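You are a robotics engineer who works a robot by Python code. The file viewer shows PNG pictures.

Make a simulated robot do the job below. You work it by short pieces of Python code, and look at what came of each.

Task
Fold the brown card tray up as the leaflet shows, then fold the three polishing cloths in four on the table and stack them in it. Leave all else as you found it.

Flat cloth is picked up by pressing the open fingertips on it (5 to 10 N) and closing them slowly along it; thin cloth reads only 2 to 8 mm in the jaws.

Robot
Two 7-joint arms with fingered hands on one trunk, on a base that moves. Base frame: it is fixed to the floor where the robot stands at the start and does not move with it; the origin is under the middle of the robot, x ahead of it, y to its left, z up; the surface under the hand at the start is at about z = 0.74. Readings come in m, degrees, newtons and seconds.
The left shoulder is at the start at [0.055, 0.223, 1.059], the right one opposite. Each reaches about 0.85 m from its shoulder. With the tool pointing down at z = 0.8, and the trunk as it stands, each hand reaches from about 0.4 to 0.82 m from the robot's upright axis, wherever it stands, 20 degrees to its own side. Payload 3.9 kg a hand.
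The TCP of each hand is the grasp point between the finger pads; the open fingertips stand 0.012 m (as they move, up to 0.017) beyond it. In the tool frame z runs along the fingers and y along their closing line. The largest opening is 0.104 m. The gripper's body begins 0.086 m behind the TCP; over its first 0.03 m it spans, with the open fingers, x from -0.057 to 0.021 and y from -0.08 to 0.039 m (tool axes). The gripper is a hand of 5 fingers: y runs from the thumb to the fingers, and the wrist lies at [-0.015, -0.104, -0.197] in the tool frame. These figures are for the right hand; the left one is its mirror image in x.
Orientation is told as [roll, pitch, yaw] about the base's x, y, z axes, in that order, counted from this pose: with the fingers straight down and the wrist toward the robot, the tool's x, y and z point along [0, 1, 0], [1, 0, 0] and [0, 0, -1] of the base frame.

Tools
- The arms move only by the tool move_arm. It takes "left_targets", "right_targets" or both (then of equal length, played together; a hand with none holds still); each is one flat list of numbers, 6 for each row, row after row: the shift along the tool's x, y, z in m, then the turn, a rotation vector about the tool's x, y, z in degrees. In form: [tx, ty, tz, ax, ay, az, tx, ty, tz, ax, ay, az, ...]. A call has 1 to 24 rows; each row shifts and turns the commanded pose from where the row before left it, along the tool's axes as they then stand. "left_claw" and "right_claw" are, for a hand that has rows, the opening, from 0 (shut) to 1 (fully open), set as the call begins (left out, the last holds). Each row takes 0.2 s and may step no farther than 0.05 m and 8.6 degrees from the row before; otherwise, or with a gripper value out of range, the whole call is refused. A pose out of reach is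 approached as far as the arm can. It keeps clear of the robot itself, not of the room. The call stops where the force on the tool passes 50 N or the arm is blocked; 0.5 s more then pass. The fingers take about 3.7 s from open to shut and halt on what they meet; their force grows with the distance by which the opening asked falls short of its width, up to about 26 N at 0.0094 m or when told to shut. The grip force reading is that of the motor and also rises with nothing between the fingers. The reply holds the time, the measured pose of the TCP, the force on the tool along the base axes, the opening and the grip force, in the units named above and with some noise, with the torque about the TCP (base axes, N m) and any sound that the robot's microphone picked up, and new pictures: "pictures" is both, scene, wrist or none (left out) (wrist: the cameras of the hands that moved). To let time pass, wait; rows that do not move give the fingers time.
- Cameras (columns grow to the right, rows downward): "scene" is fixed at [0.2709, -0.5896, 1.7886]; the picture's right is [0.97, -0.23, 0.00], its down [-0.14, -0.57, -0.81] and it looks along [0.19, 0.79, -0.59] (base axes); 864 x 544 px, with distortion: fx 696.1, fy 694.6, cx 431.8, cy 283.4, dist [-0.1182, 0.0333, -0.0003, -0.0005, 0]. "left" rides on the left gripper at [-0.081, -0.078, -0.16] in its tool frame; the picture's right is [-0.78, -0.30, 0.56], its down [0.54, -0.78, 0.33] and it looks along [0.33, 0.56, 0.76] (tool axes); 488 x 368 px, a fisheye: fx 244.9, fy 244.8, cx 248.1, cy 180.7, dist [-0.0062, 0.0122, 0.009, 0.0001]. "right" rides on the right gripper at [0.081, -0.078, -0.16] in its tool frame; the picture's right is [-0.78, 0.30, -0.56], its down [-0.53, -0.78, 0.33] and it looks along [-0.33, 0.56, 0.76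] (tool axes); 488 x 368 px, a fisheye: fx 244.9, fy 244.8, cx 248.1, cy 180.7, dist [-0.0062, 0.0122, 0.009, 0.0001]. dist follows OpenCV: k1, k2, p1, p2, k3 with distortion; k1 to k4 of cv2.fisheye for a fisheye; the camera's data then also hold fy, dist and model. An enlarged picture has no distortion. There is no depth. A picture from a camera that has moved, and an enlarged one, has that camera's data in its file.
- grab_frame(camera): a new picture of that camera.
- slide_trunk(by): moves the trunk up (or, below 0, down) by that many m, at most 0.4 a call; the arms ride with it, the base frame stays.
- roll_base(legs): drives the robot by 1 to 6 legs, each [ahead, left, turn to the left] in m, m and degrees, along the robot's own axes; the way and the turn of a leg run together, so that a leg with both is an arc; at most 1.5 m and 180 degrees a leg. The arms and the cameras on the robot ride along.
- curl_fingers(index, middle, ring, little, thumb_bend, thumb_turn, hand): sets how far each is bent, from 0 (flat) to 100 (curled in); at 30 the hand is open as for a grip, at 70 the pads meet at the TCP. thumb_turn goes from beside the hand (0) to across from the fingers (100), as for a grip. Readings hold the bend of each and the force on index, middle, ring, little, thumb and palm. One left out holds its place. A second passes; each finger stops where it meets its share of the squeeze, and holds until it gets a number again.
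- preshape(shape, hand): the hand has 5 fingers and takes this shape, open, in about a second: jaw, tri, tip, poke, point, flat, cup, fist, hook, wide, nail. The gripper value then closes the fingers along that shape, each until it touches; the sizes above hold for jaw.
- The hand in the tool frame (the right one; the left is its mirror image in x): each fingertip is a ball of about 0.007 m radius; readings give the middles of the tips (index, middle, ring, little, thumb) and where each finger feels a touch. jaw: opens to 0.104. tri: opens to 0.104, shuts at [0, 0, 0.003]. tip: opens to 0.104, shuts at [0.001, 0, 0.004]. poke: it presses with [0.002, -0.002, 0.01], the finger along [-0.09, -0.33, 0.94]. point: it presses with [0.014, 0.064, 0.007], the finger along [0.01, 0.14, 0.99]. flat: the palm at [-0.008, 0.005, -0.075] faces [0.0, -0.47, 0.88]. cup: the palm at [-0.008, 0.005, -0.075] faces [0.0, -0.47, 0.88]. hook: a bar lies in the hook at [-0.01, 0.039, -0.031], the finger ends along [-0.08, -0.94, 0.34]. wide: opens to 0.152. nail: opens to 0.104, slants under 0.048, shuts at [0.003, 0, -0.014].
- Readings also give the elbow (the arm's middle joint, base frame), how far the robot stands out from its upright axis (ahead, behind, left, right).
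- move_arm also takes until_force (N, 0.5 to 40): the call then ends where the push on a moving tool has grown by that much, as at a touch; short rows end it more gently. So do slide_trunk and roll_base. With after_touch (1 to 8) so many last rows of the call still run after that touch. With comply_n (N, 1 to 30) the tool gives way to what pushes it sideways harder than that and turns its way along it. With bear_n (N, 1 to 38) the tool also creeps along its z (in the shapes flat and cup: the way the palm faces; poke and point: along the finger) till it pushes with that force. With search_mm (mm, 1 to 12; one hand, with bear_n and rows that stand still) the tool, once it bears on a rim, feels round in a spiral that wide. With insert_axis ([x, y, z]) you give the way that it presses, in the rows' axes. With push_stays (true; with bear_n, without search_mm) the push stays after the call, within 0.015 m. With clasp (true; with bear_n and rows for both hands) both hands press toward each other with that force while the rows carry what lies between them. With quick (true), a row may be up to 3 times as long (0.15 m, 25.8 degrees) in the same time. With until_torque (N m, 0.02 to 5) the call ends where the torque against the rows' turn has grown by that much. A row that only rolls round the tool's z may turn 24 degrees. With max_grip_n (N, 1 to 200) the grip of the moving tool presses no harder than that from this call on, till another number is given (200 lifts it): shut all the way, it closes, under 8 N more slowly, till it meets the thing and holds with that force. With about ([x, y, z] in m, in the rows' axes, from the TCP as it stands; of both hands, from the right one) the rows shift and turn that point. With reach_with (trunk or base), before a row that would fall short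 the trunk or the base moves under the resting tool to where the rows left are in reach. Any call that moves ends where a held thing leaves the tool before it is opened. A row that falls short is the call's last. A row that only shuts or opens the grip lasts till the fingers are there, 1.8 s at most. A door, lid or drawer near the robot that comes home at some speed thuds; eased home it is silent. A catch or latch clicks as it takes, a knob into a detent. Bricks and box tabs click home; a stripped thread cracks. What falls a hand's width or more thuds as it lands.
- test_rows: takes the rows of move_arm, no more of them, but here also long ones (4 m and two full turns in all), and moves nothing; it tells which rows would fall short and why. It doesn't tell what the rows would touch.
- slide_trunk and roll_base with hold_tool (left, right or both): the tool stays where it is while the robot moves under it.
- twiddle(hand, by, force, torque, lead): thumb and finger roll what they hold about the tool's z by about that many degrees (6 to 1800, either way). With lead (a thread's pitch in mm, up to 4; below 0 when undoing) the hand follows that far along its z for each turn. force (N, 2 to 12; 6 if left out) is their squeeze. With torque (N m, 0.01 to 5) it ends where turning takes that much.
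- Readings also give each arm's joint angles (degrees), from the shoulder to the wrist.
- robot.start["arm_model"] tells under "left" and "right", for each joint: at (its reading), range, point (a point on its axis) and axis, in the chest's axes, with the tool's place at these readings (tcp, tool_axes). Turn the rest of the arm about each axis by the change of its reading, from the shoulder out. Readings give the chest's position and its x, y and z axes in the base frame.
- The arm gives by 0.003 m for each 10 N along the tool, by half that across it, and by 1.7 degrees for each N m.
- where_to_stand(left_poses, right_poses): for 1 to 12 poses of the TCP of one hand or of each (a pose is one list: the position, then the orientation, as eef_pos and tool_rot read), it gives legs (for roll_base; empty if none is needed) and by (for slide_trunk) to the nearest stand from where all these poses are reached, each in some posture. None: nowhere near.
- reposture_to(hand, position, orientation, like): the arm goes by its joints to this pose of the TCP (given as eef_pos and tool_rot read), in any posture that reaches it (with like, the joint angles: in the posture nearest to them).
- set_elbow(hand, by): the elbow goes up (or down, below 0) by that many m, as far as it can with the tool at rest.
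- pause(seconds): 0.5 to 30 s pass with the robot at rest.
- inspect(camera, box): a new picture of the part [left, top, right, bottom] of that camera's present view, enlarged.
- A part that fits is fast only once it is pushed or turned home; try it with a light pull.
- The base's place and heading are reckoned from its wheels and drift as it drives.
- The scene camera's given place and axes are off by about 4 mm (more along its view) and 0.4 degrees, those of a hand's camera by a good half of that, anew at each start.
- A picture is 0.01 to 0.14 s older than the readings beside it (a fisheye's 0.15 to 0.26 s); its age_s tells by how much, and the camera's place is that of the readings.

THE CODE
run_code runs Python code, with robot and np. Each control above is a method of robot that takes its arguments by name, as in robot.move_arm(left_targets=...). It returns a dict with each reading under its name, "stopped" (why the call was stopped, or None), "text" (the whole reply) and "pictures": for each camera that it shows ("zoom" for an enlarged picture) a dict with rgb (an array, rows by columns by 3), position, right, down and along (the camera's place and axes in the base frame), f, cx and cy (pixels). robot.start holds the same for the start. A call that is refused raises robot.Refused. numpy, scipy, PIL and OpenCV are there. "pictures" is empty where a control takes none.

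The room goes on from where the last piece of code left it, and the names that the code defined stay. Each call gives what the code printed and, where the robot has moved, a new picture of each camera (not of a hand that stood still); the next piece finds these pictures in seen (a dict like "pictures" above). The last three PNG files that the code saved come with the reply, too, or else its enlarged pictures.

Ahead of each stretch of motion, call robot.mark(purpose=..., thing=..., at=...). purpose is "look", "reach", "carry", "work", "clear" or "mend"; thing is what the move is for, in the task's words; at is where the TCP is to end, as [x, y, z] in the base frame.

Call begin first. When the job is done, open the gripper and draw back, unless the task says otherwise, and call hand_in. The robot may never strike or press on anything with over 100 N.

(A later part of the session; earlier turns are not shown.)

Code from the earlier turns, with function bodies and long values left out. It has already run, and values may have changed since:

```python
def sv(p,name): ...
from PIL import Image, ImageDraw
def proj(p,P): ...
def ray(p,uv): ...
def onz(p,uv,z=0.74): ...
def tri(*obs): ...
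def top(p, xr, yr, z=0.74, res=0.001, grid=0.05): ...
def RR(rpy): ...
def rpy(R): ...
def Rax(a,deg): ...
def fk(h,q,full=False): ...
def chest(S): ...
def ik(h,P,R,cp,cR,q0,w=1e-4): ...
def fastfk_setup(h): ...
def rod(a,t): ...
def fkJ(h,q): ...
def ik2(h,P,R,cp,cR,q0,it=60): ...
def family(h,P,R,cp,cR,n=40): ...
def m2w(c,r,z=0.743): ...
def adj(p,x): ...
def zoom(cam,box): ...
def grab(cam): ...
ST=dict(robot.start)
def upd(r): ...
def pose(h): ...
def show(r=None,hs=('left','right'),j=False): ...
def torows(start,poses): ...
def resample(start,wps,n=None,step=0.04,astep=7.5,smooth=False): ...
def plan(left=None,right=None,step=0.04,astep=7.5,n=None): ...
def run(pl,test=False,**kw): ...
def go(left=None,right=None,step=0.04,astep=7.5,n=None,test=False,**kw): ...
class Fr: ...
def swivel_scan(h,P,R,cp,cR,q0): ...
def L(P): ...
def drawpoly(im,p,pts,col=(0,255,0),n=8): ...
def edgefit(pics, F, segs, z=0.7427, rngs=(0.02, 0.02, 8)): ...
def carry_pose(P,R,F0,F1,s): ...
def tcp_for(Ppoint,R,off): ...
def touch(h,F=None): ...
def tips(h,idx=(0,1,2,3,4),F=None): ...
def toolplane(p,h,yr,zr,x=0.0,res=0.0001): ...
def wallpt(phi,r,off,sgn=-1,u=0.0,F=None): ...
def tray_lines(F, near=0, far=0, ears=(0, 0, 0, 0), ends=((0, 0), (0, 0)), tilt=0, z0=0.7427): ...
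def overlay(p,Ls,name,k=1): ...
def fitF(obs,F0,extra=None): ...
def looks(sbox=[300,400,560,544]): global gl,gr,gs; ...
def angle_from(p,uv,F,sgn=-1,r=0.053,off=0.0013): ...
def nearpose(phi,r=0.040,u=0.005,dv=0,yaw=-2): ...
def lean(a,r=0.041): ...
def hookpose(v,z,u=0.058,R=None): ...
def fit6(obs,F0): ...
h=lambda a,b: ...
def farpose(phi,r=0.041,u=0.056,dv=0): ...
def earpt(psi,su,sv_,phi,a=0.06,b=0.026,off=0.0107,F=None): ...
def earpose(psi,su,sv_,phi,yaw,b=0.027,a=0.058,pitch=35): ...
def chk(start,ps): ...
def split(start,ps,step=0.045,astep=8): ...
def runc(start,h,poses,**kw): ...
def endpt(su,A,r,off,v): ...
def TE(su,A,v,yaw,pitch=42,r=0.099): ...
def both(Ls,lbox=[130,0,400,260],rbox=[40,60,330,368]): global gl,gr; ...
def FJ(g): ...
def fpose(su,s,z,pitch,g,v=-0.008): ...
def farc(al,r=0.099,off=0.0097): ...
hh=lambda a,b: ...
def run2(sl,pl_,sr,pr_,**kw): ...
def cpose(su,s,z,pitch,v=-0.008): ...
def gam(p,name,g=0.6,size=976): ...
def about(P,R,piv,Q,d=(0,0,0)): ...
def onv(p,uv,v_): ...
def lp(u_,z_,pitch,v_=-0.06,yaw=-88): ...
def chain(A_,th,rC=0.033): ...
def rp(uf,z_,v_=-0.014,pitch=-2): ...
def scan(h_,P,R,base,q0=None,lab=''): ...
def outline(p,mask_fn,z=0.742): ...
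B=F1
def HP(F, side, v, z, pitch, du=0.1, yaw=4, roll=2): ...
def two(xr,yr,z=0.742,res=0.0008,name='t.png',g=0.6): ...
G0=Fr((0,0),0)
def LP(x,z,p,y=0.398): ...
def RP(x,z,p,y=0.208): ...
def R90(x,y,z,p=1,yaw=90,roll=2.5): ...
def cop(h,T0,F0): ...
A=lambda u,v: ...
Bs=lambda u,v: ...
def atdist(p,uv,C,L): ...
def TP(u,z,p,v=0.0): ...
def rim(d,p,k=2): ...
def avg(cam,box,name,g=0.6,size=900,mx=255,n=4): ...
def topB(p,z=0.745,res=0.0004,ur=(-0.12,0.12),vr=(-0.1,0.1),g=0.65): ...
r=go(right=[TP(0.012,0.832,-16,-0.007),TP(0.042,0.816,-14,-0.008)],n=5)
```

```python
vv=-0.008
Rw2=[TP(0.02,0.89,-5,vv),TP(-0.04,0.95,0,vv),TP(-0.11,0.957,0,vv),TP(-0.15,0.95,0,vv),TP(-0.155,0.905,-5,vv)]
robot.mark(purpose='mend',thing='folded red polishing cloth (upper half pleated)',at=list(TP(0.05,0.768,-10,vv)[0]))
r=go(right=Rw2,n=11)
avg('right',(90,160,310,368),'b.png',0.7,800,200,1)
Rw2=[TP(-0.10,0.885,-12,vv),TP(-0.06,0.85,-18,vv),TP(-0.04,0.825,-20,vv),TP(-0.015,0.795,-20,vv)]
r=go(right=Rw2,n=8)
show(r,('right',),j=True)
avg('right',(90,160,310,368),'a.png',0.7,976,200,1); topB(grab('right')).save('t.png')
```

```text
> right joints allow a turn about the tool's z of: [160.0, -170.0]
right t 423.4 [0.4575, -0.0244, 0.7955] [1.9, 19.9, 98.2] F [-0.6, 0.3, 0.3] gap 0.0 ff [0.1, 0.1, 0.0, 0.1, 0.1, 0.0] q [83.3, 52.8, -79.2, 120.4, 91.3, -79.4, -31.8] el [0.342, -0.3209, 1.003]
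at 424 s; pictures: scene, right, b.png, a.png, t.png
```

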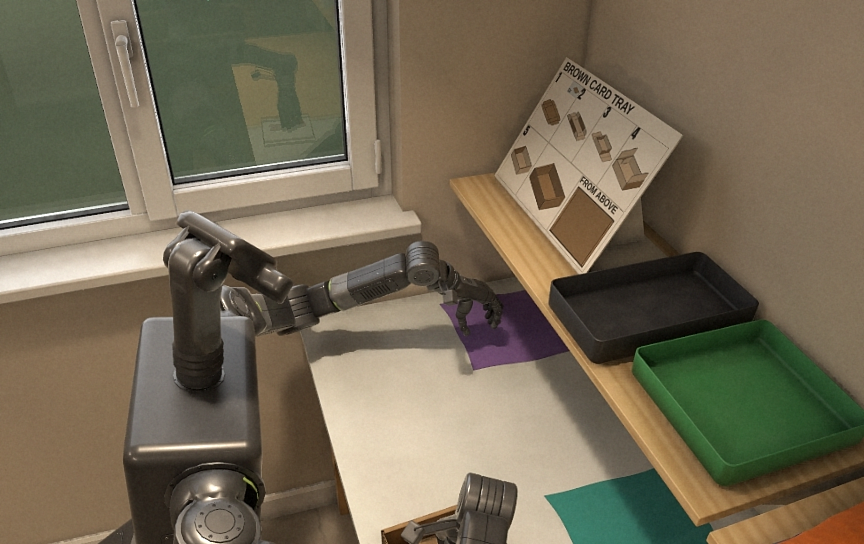

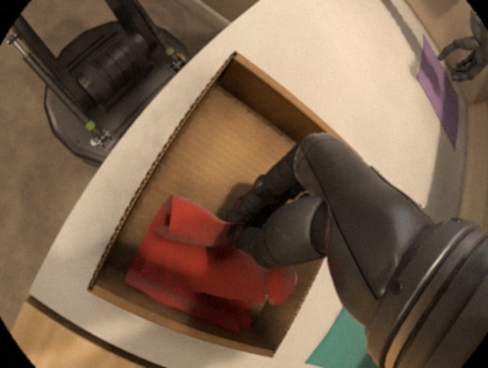

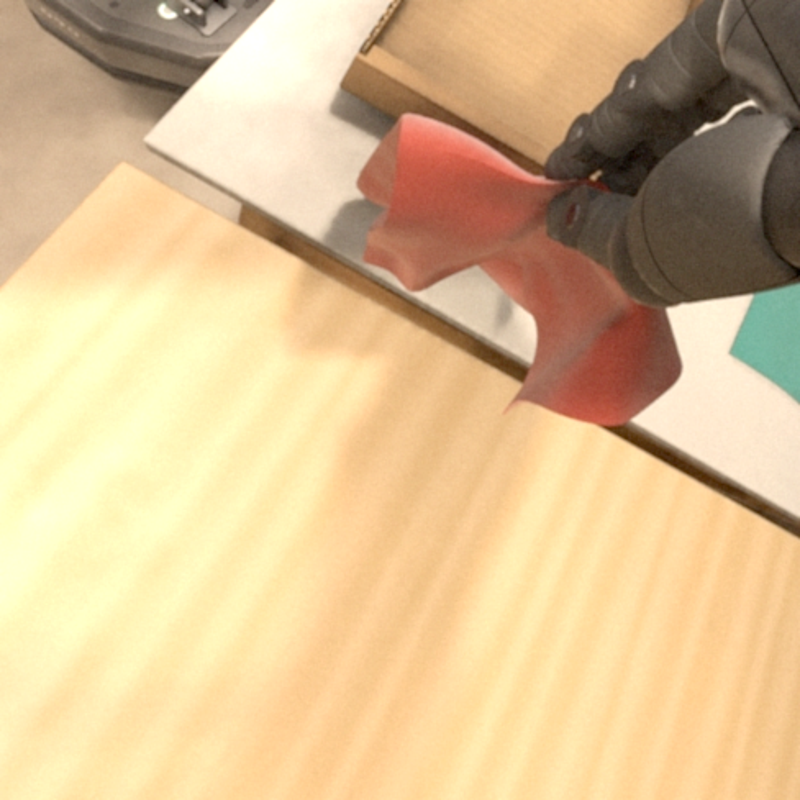

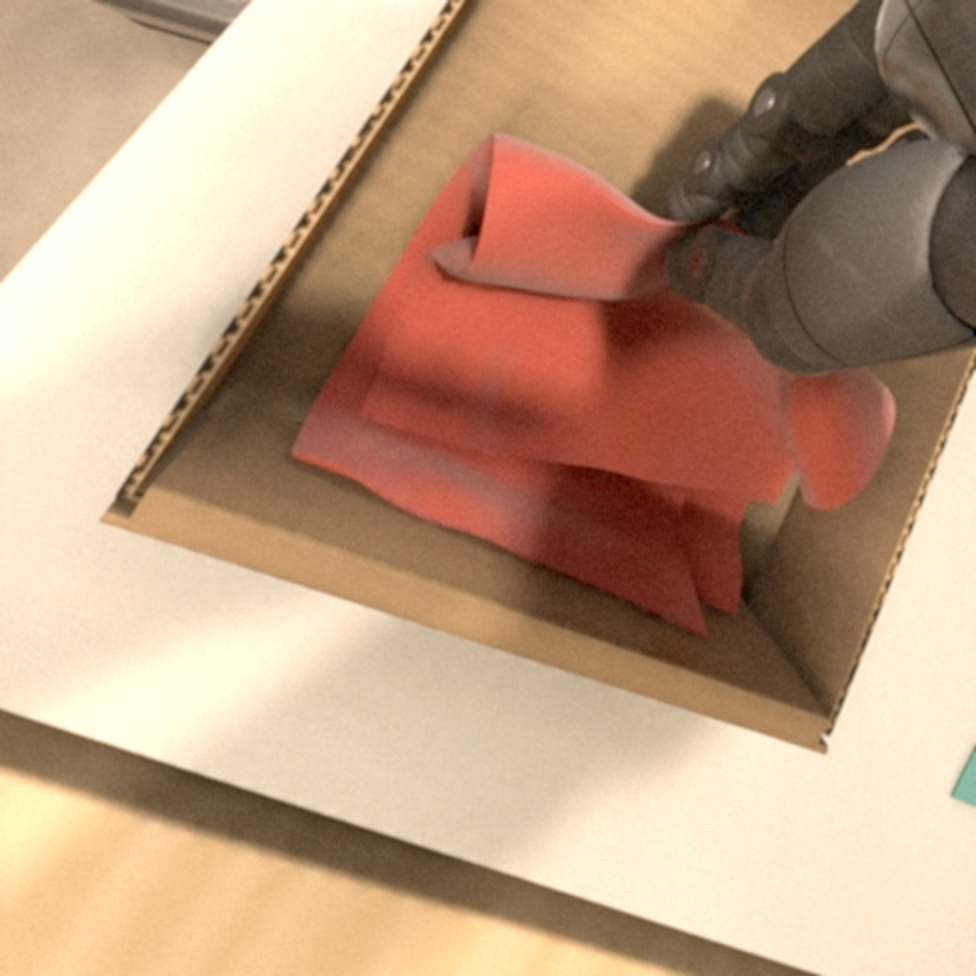

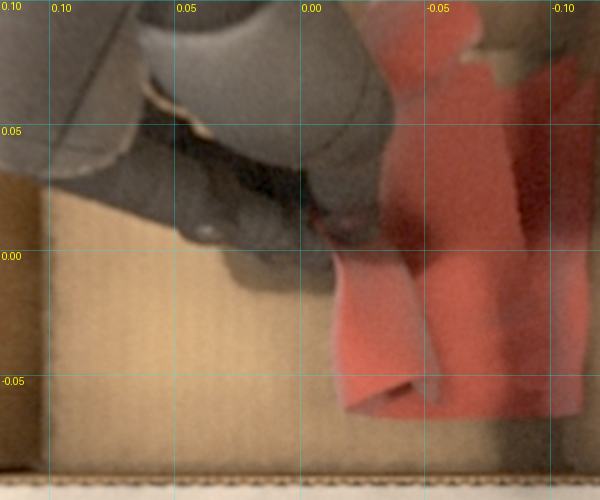

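```python
robot.mark(purpose='carry',thing='folded red polishing cloth',at=list(TP(0.038,0.766,-18,vv)[0]))
r=go(right=[TP(0.012,0.775,-20,vv),TP(0.038,0.766,-20,vv)],n=5)
show(r,('right',))
avg('right',(90,160,310,368),'a.png',0.7,976,200,1); topB(grab('right')).save('t.png')
```

```text
> right joints allow a turn about the tool's z of: [90.0, -170.0]
right t 425.1 [0.4479, 0.0271, 0.7662] [1.9, 19.9, 98.2] F [-0.6, 0.2, 0.5] gap 0.0 ff [0.0, 0.1, 0.1, 0.0, 0.0, 0.0]
at 425 s; pictures: scene, right, a.png, t.png
```

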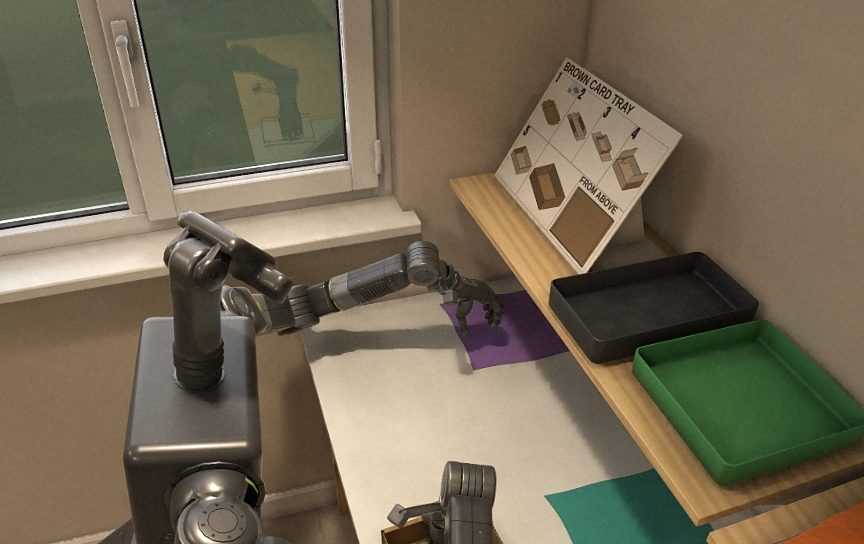

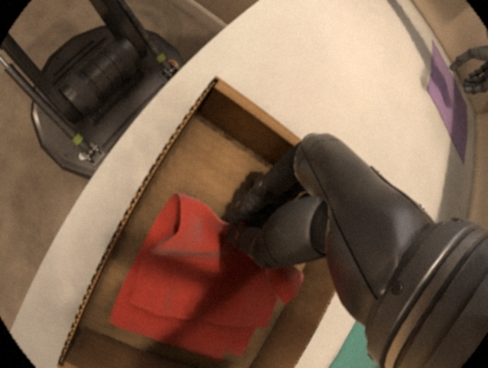

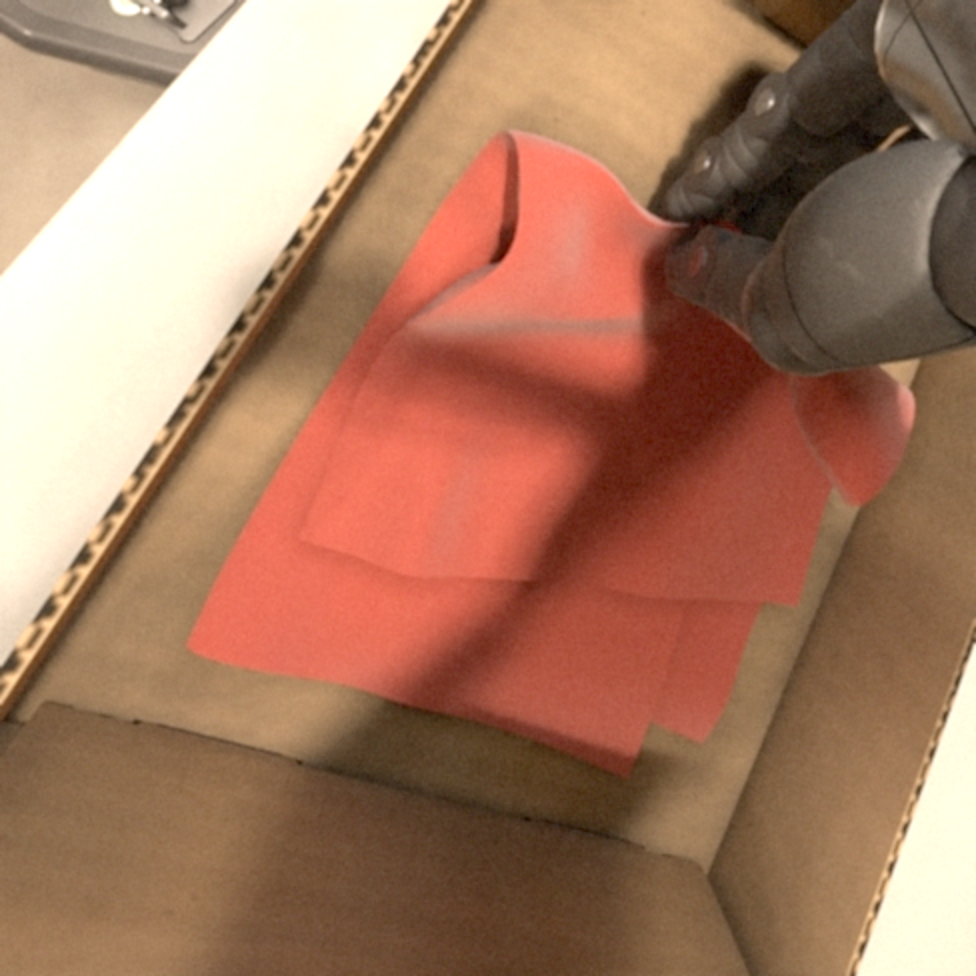

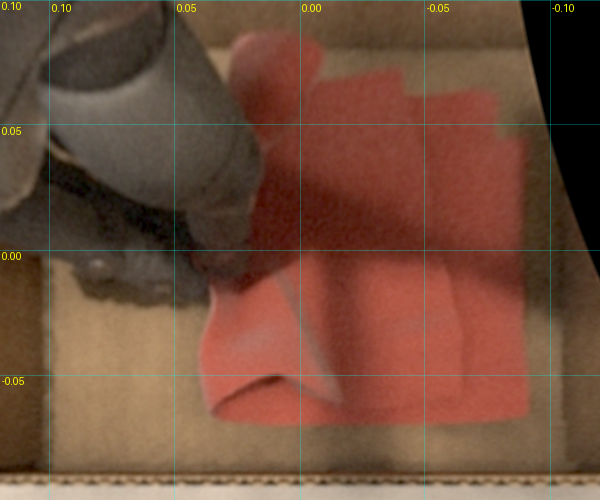

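```python
robot.mark(purpose='mend',thing='folded red polishing cloth (halves not lined up)',at=list(TP(0.018,0.77,-18,vv)[0]))
r=go(right=[TP(0.018,0.80,-20,vv),TP(-0.008,0.832,-20,vv),TP(-0.028,0.852,-20,vv),TP(-0.046,0.853,-20,vv)],n=8)
show(r,('right',))
avg('right',(90,160,310,368),'a.png',0.7,976,200,1); topB(grab('right')).save('t.png')
```

```text
> right joints allow a turn about the tool's z of: [70.0, -160.0]
right t 427.1 [0.4613, -0.0576, 0.8536] [2.1, 20.1, 98.8] F [-0.3, 0.5, -0.1] gap 0.0 ff [0.0, 0.1, 0.0, 0.0, 0.1, 0.1]
at 428 s; pictures: scene, right, a.png, t.png
```

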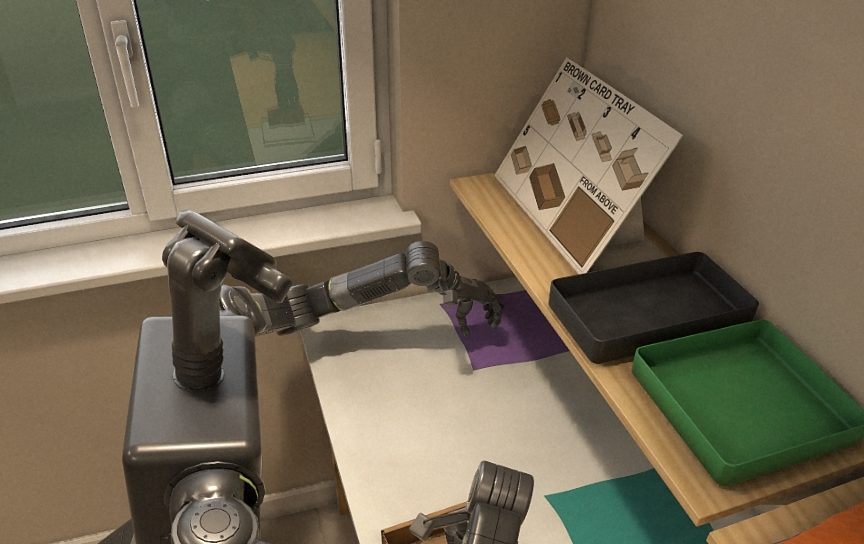

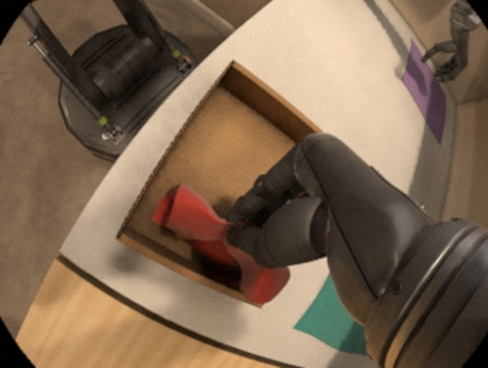

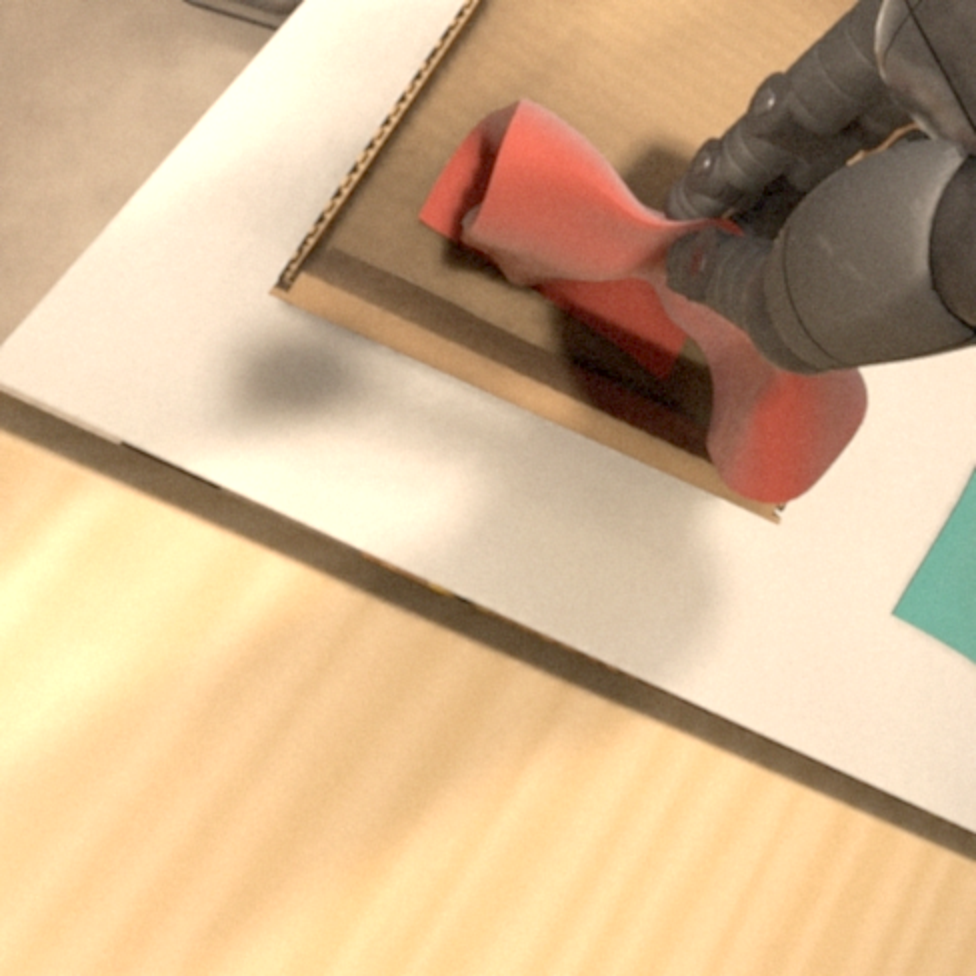

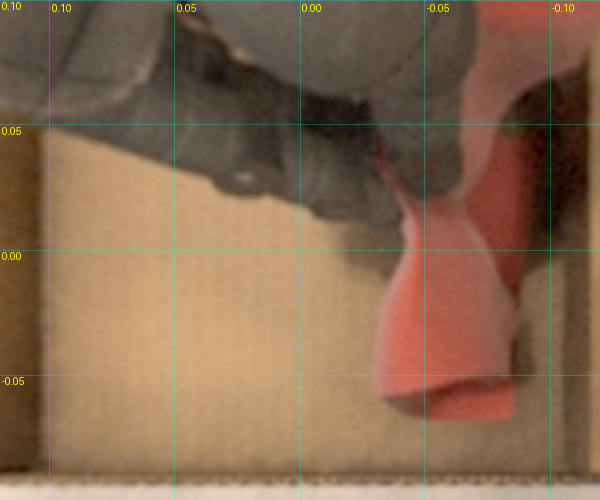

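```python
avg('right',(150,190,290,310),'a.png',0.55,1000,170,8)
za=zoom('right',(150,190,290,310)); Pp=pose('right')[0]; print(B.l(np.array(za['position'])))
```

```text
[-0.0637 -0.0822  1.0313]
at 428 s; pictures: a.png
```

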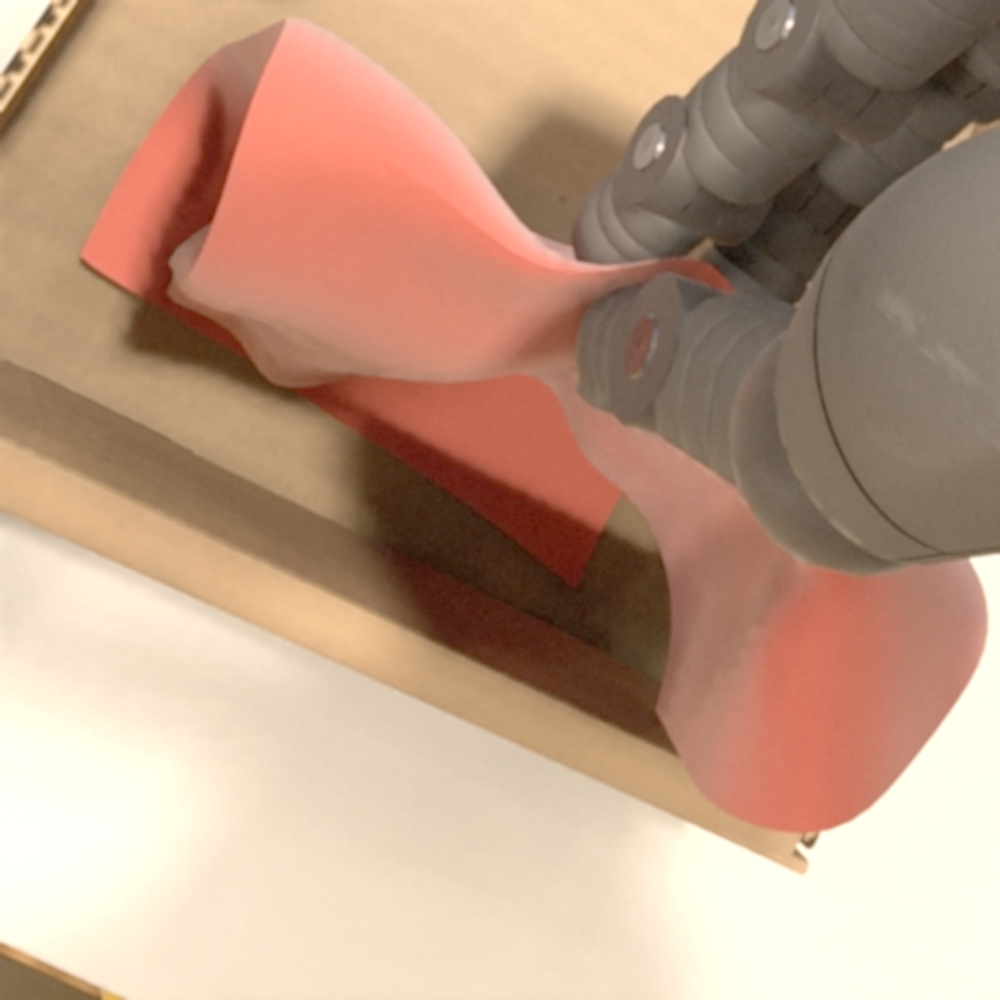

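```python
robot.mark(purpose='carry',thing='folded red polishing cloth',at=list(TP(0.014,0.77,-12,vv)[0]))
r=go(right=[TP(-0.046,0.835,-17,vv),TP(-0.039,0.821,-15,vv),TP(-0.018,0.81,-14,vv),TP(0.002,0.79,-13,vv),TP(0.014,0.772,-12,vv)],n=9)
show(r,('right',))
avg('right',(90,160,310,368),'a.png',0.7,976,200,1); topB(grab('right')).save('t.png')
```

```text
> right joints allow a turn about the tool's z of: [160.0, -170.0]
right t 430.0 [0.4515, 0.0044, 0.7712] [2.0, 12.2, 98.4] F [-0.1, 0.0, 0.1] gap 0.0 ff [0.0, 0.0, 0.0, 0.0, 0.0, 0.0]
at 430 s; pictures: scene, right, a.png, t.png
```

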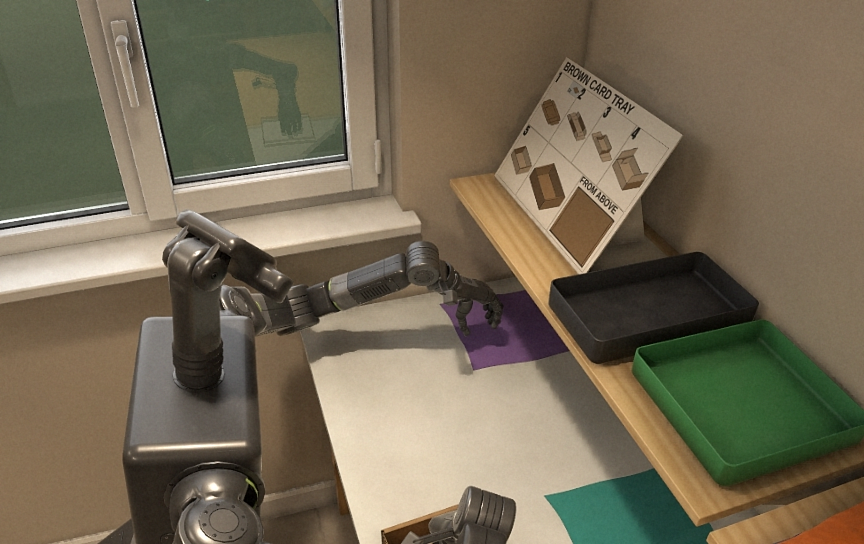

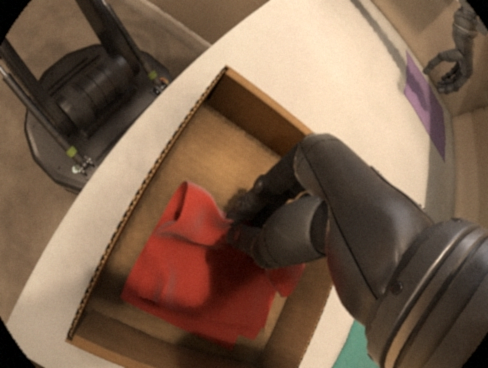

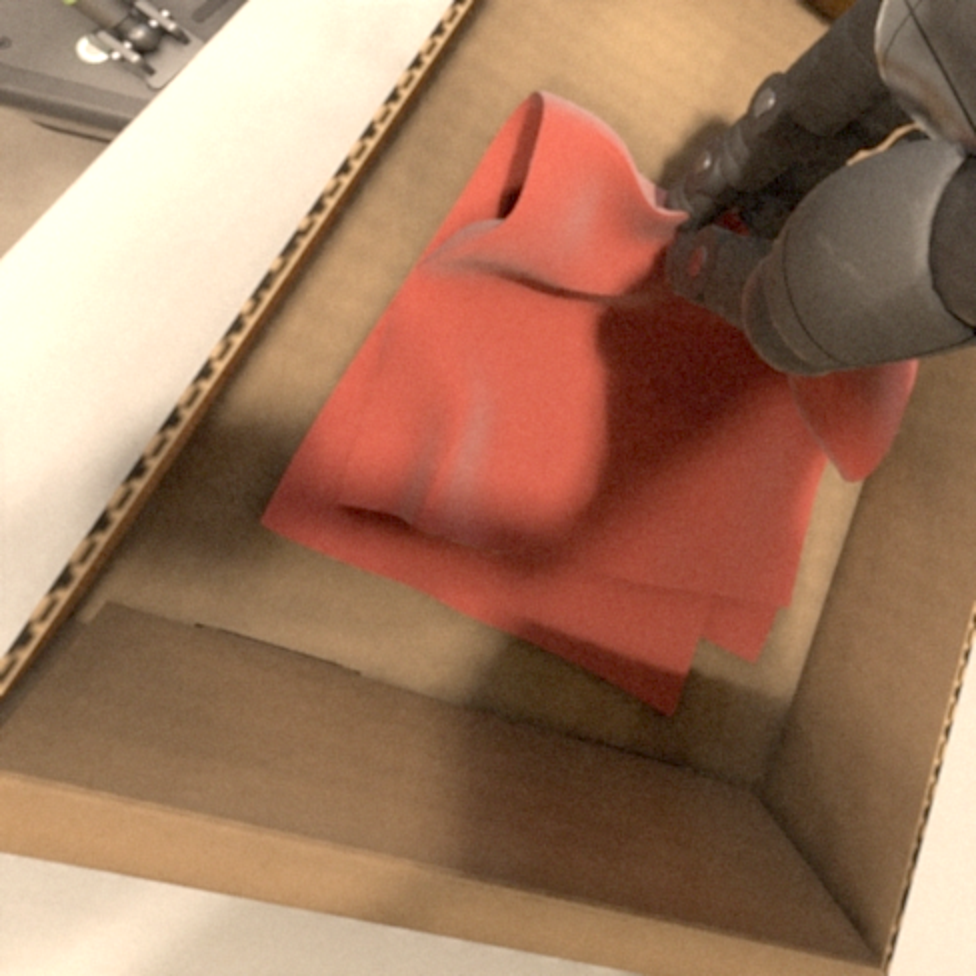

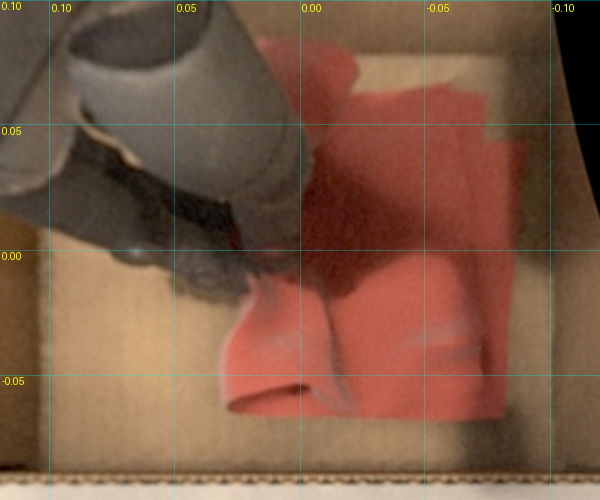

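```python
Wp=[TP(u,z,p,vv) for u,z,p in [(0.017,0.771,-10),(0.022,0.770,-7),(0.028,0.769,-4),(0.035,0.769,-1),(0.042,0.769,1),(0.048,0.771,3),(0.05,0.785,4),(0.045,0.815,4),(0.04,0.845,4)]]
robot.mark(purpose='clear',thing='folded red polishing cloth',at=list(Wp[-1][0]))
r=runc(TP(0.014,0.772,-12,vv),'right',Wp,right_claw=0.28)
show(r,('right',))
avg('right',(90,160,310,368),'a.png',0.7,976,200,1); topB(grab('right'),0.748).save('t.png')
```

```text
> right joints allow a turn about the tool's z of: [70.0, -160.0]
right t 432.3 [0.4471, 0.0296, 0.8448] [2.0, -4.0, 98.5] F [0.0, 0.3, 0.0] gap 0.0298 ff [0.0, 0.1, 0.0, 0.0, 0.0, 0.0]
at 432 s; pictures: scene, right, a.png, t.png
```

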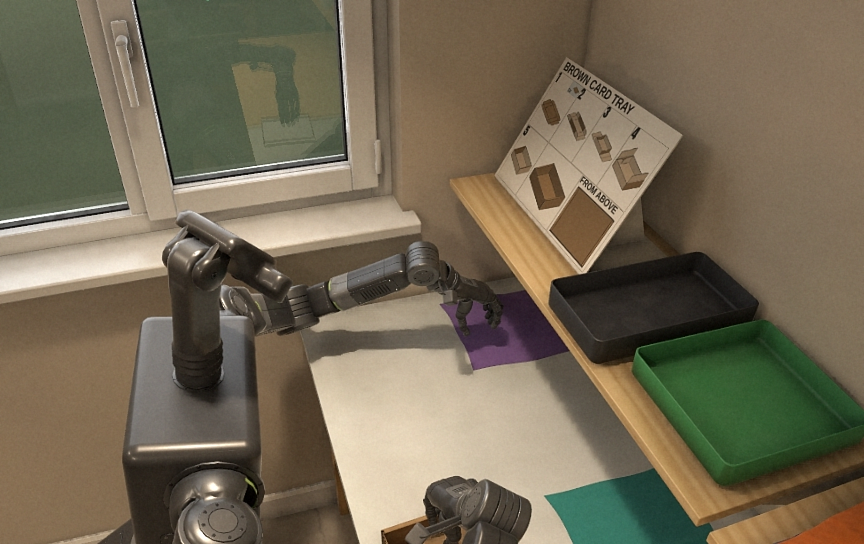

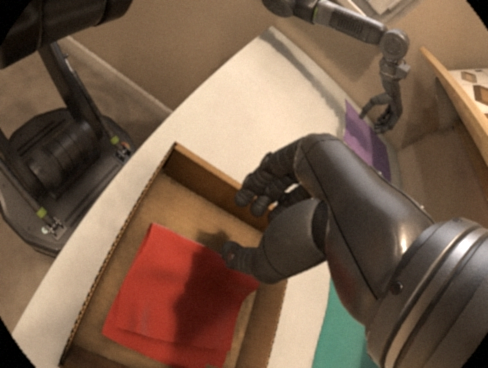

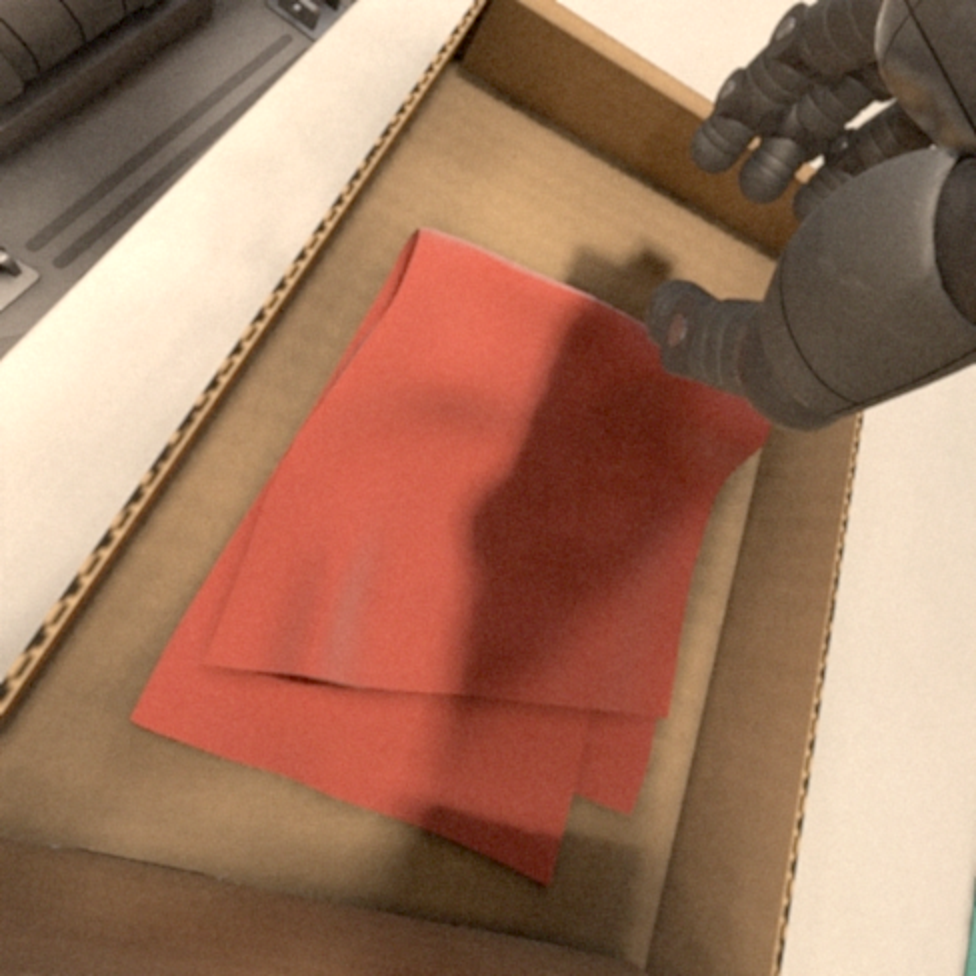

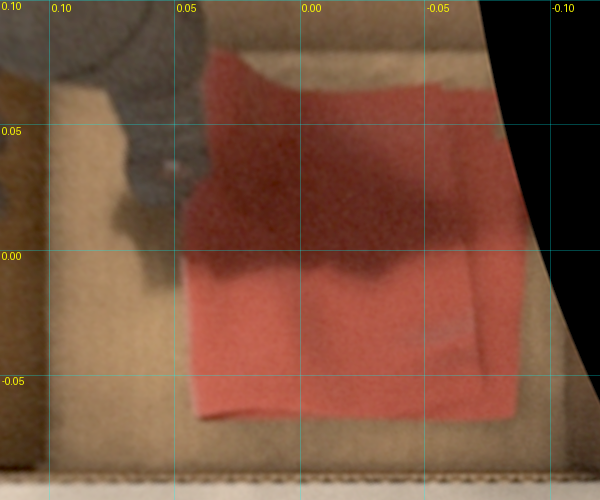

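```python
pl=grab('left'); ps=grab('scene')
a=top(pl,(0.58,0.93),(0.43,0.78),0.742,res=0.0008); b=top(ps,(0.58,0.93),(0.43,0.78),0.742,res=0.0008)
im=Image.new('RGB',(a.width*2,a.height)); im.paste(a,(0,0)); im.paste(b,(a.width,0)); Image.fromarray((255*(np.array(im)/255)**0.6).astype(np.uint8)).save('t.png')
for uv in ((353,253),(279,98),(169,317)): print(onz(pl,uv,0.742).round(4))
Lw=[((0.715,0.52,0.785),G0.R(2,0,-2.5)),((0.73,0.517,0.759),G0.R(2,-3,-2.5)),((0.73,0.21,0.757),G0.R(2,-3,-2.5))]
t=go(left=Lw,test=True)
```

```text
[0.6343 0.481  0.742 ]
[0.8829 0.4917 0.742 ]
[0.6233 0.7297 0.742 ]
10 rows; test: every row is in reach
left fingertips at the last pose, as now bent (base frame): [[0.762, 0.206, 0.752], [0.761, 0.222, 0.751], [0.761, 0.239, 0.754], [0.763, 0.254, 0.765], [0.7, 0.209, 0.755]]
at 432 s; pictures: scene, t.png
```

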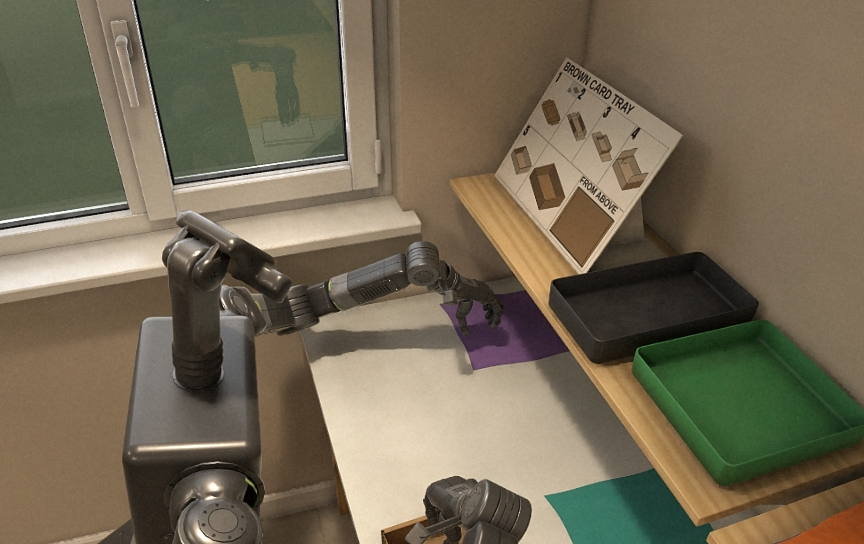

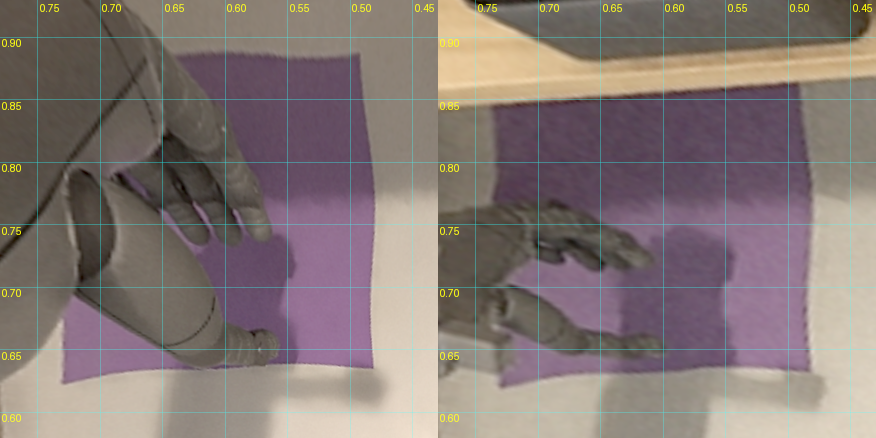

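```python
RD=G0.R(2,-3,-2.5)
robot.mark(purpose='reach',thing='purple polishing cloth',at=[0.729,0.508,0.756])
r=go(left=[((0.715,0.513,0.782),G0.R(2,0,-2.5)),((0.729,0.508,0.759),RD)],n=4)
r=upd(robot.move_arm(left_targets=[0.0]*6*2,bear_n=4)); show(r,('left',))
robot.mark(purpose='carry',thing='purple polishing cloth (slide into reach of both hands)',at=[0.729,0.21,0.756])
ss=np.cumsum([0.5,1,1,1,1,1,1,1,1,1,1,0.5]); ss/=ss[-1]
st=(np.array([0.729,0.508,0.756]),RD)
r=runc(st,'left',[(st[0]+np.array([0,-0.298*s,0]),RD) for s in ss],bear_n=4); show(r,('left',),j=True)
a=top(grab('left'),(0.58,0.93),(0.13,0.50),0.742,res=0.0008); b=top(grab('scene'),(0.58,0.93),(0.13,0.50),0.742,res=0.0008)
im=Image.new('RGB',(a.width*2,a.height)); im.paste(a,(0,0)); im.paste(b,(a.width,0)); Image.fromarray((255*(np.array(im)/255)**0.6).astype(np.uint8)).save('t.png')
```

```text
> left joints allow a turn about the tool's z of: [60.0, -100.0]
left t 434.6 [0.7288, 0.5079, 0.7565] [-2.4, 3.0, 2.0] F [-0.4, -0.3, -0.1] gap 0.0456 ff [0.0, 0.0, 0.2, 0.0, 0.0, 0.0]
  > left joints allow a turn about the tool's z of: [90.0, -70.0]
left t 437.5 [0.7295, 0.2087, 0.7537] [-2.3, 2.9, 2.0] F [-0.7, 0.5, 2.4] gap 0.0471 ff [0.0, 0.0, 0.0, 0.0, 0.1, 0.1] q [59.0, 6.1, -38.3, 74.5, 15.0, -83.3, 37.9] el [0.399, 0.396, 0.861]
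at 438 s; pictures: scene, left, t.png
```

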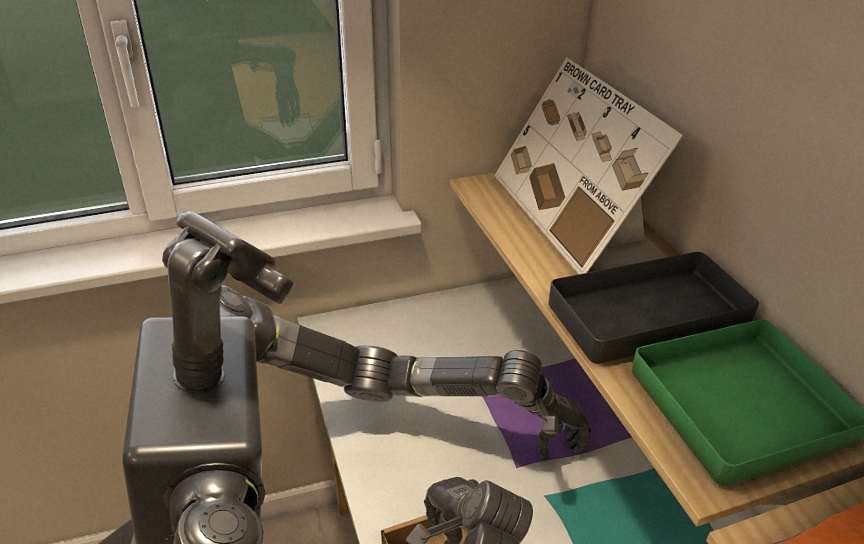

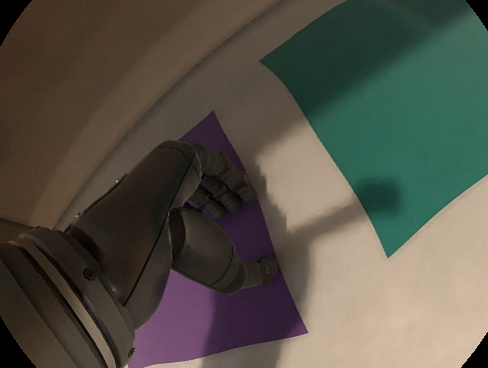

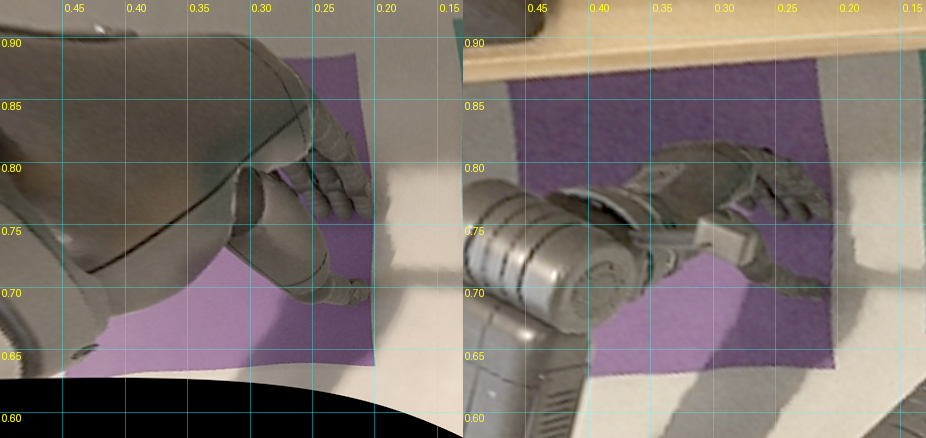

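```python
pl=grab('left')
print('teal',onz(pl,(388,257),0.742).round(4),onz(pl,(260,61),0.742).round(4),'purple',onz(pl,(308,333),0.742).round(4),onz(pl,(213,111),0.742).round(4))
F=Fr((0.754,0.331),3.0)
Lw=[((0.729,0.215,0.775),RD),((0.738,0.32,0.78),G0.R(0,0,-2.5)),HP(F,1,0,0.775,0.2,0.098,4,2.5)]
Rw=[((0.50,0.07,0.85),G0.R(75,6,2)),((0.62,0.16,0.815),G0.R(30,8,2)),HP(F,-1,-0.035,0.785,3,0.10,4,2.5),HP(F,-1,0,0.775,0.2,0.098,4,2.5)]
robot.mark(purpose='reach',thing='purple polishing cloth (first fold)',at=list(Lw[-1][0]))
sl=pose('left'); sl=(sl[0]-np.array([0,0,0.001]),sl[1]); sr=pose('right')
pL=resample(sl,Lw,9); pR=resample(sr,Rw,16)
t=robot.test_rows(left_targets=torows(sl,pL+[pL[-1]]*7),right_targets=torows(sr,pR)); print(t['text'][:150])
if 'every row' in t['text']:
    r=run2(sl,pL,sr,pR,left_claw=0.45,right_claw=0.45); show(r,j=True)
    two((0.58,0.93),(0.15,0.50))
```

```text
teal [0.6654 0.1268 0.742 ] [0.912  0.1369 0.742 ] purple [0.6369 0.2004 0.742 ] [0.8853 0.2159 0.742 ]
every row is in reach
left fingertips at the last pose, as now bent (base frame): [[0.778, 0.424, 0.771], [0.779, 0.442, 0.77], [0.78, 0.458, 0.774], 
  > left joints allow a turn about the tool's z of: [70.0, -100.0]
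  > right joints allow a turn about the tool's z of: [30.0, -50.0]
left t 441.4 [0.7482, 0.4307, 0.775] [-2.8, 0.0, -0.9] F [-0.5, -0.1, 0.1] gap 0.0471 ff [0.1, 0.0, 0.0, 0.0, 0.0, 0.1] q [56.0, 28.9, -25.2, 77.4, 33.7, -75.7, 15.9] el [0.364, 0.524, 0.874]
right t 441.4 [0.76, 0.2348, 0.7755] [2.4, -0.4, 7.0] F [-0.2, 0.0, 0.1] gap 0.0462 ff [0.0, 0.0, 0.1, 0.0, 0.1, 0.1] q [84.8, -4.6, -79.0, 48.4, 44.4, -62.2, 52.2] el [0.452, -0.027, 0.983]
at 441 s; pictures: scene, right, left, t.png
```

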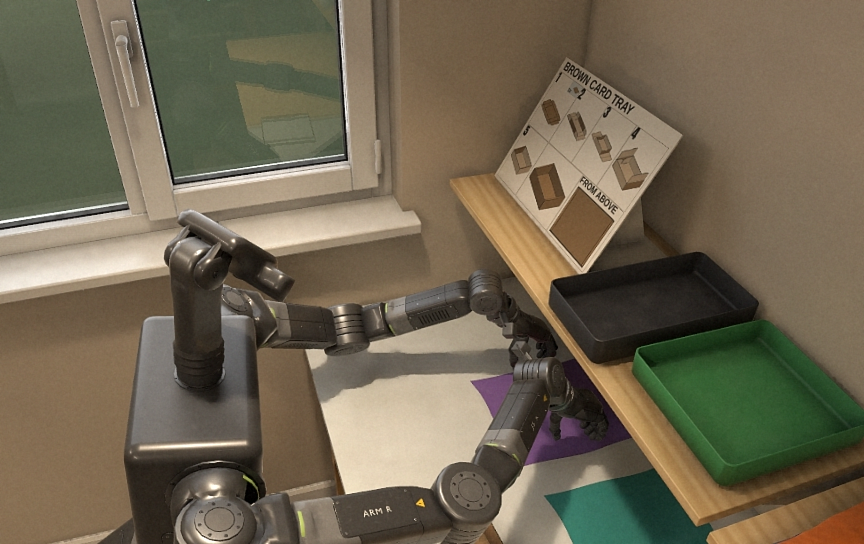

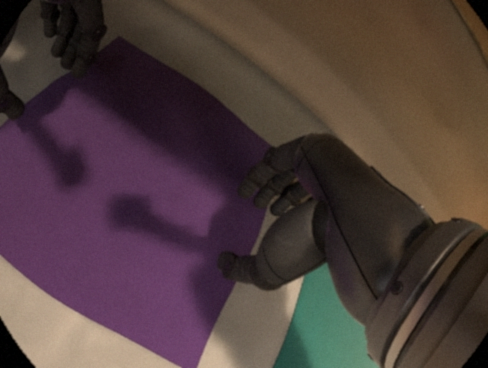

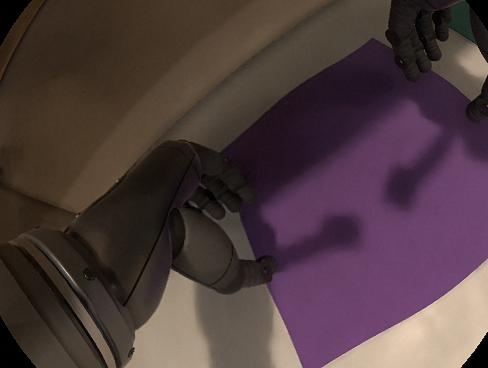

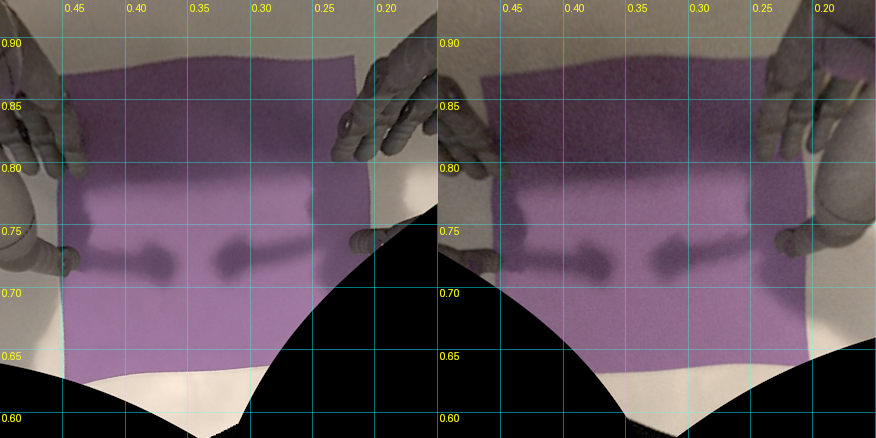

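```python
F=Fr((0.7555,0.3285),3.8)
robot.mark(purpose='reach',thing='purple polishing cloth (first fold)',at=list(HP(F,1,0,0.753,0.1,0.098)[0]))
r=go(left=[HP(F,1,0,0.7565,0.1,0.098,4,2.5)],right=[HP(F,-1,0,0.7565,0.1,0.098,4,2.5)],n=2)
Z0={s:(np.array(ST[s+'_torque']),np.array(ST[s+'_force'])) for s in ('left','right')}; print(Z0)
r=upd(robot.move_arm(left_targets=[0.0]*6*4,right_targets=[0.0]*6*4,bear_n=7)); show(r)
for s in Z0: print(s,cop(s,*Z0[s]),ST[s+'_fingertips'])
```

```text
{'left': (array([ 0.01, -0.08,  0.02]), array([-0.5, -0.1, -0.1])), 'right': (array([-0.03, -0.04, -0.03]), array([-0.4,  0.2,  0.1]))}
  > left joints allow a turn about the tool's z of: [70.0, -100.0]
  > right joints allow a turn about the tool's z of: [30.0, -50.0]
left t 444.3 [0.7497, 0.4265, 0.752] [-2.6, -0.5, 0.1] F [-0.7, -0.2, 7.2] gap 0.0474 ff [0.0, 0.0, 0.0, 0.0, 0.0, 0.0]
right t 444.3 [0.7623, 0.2302, 0.7524] [2.4, -0.1, 7.8] F [0.3, -0.4, 8.5] gap 0.0475 ff [0.0, 0.0, 0.0, 0.1, 0.0, 0.1]
left (np.float64(7.3), 'cop x,y', array([ 0.0028, -0.0165])) [[-0.0058, 0.0297, 0.0043], [0.0115, 0.0304, 0.0026], [0.0262, 0.0304, -0.0001], [0.043, 0.0332, -0.0127], [0.0001, -0.0302, 0.0032]]
right (np.float64(8.4), 'cop x,y', array([-0.009 ,  0.0047])) [[0.0063, 0.0302, 0.0032], [-0.0108, 0.0293, 0.0036], [-0.0283, 0.0317, 0.0008], [-0.0431, 0.0337, -0.0124], [0.0006, -0.032, 0.0037]]
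at 444 s; pictures: scene, right, left
```

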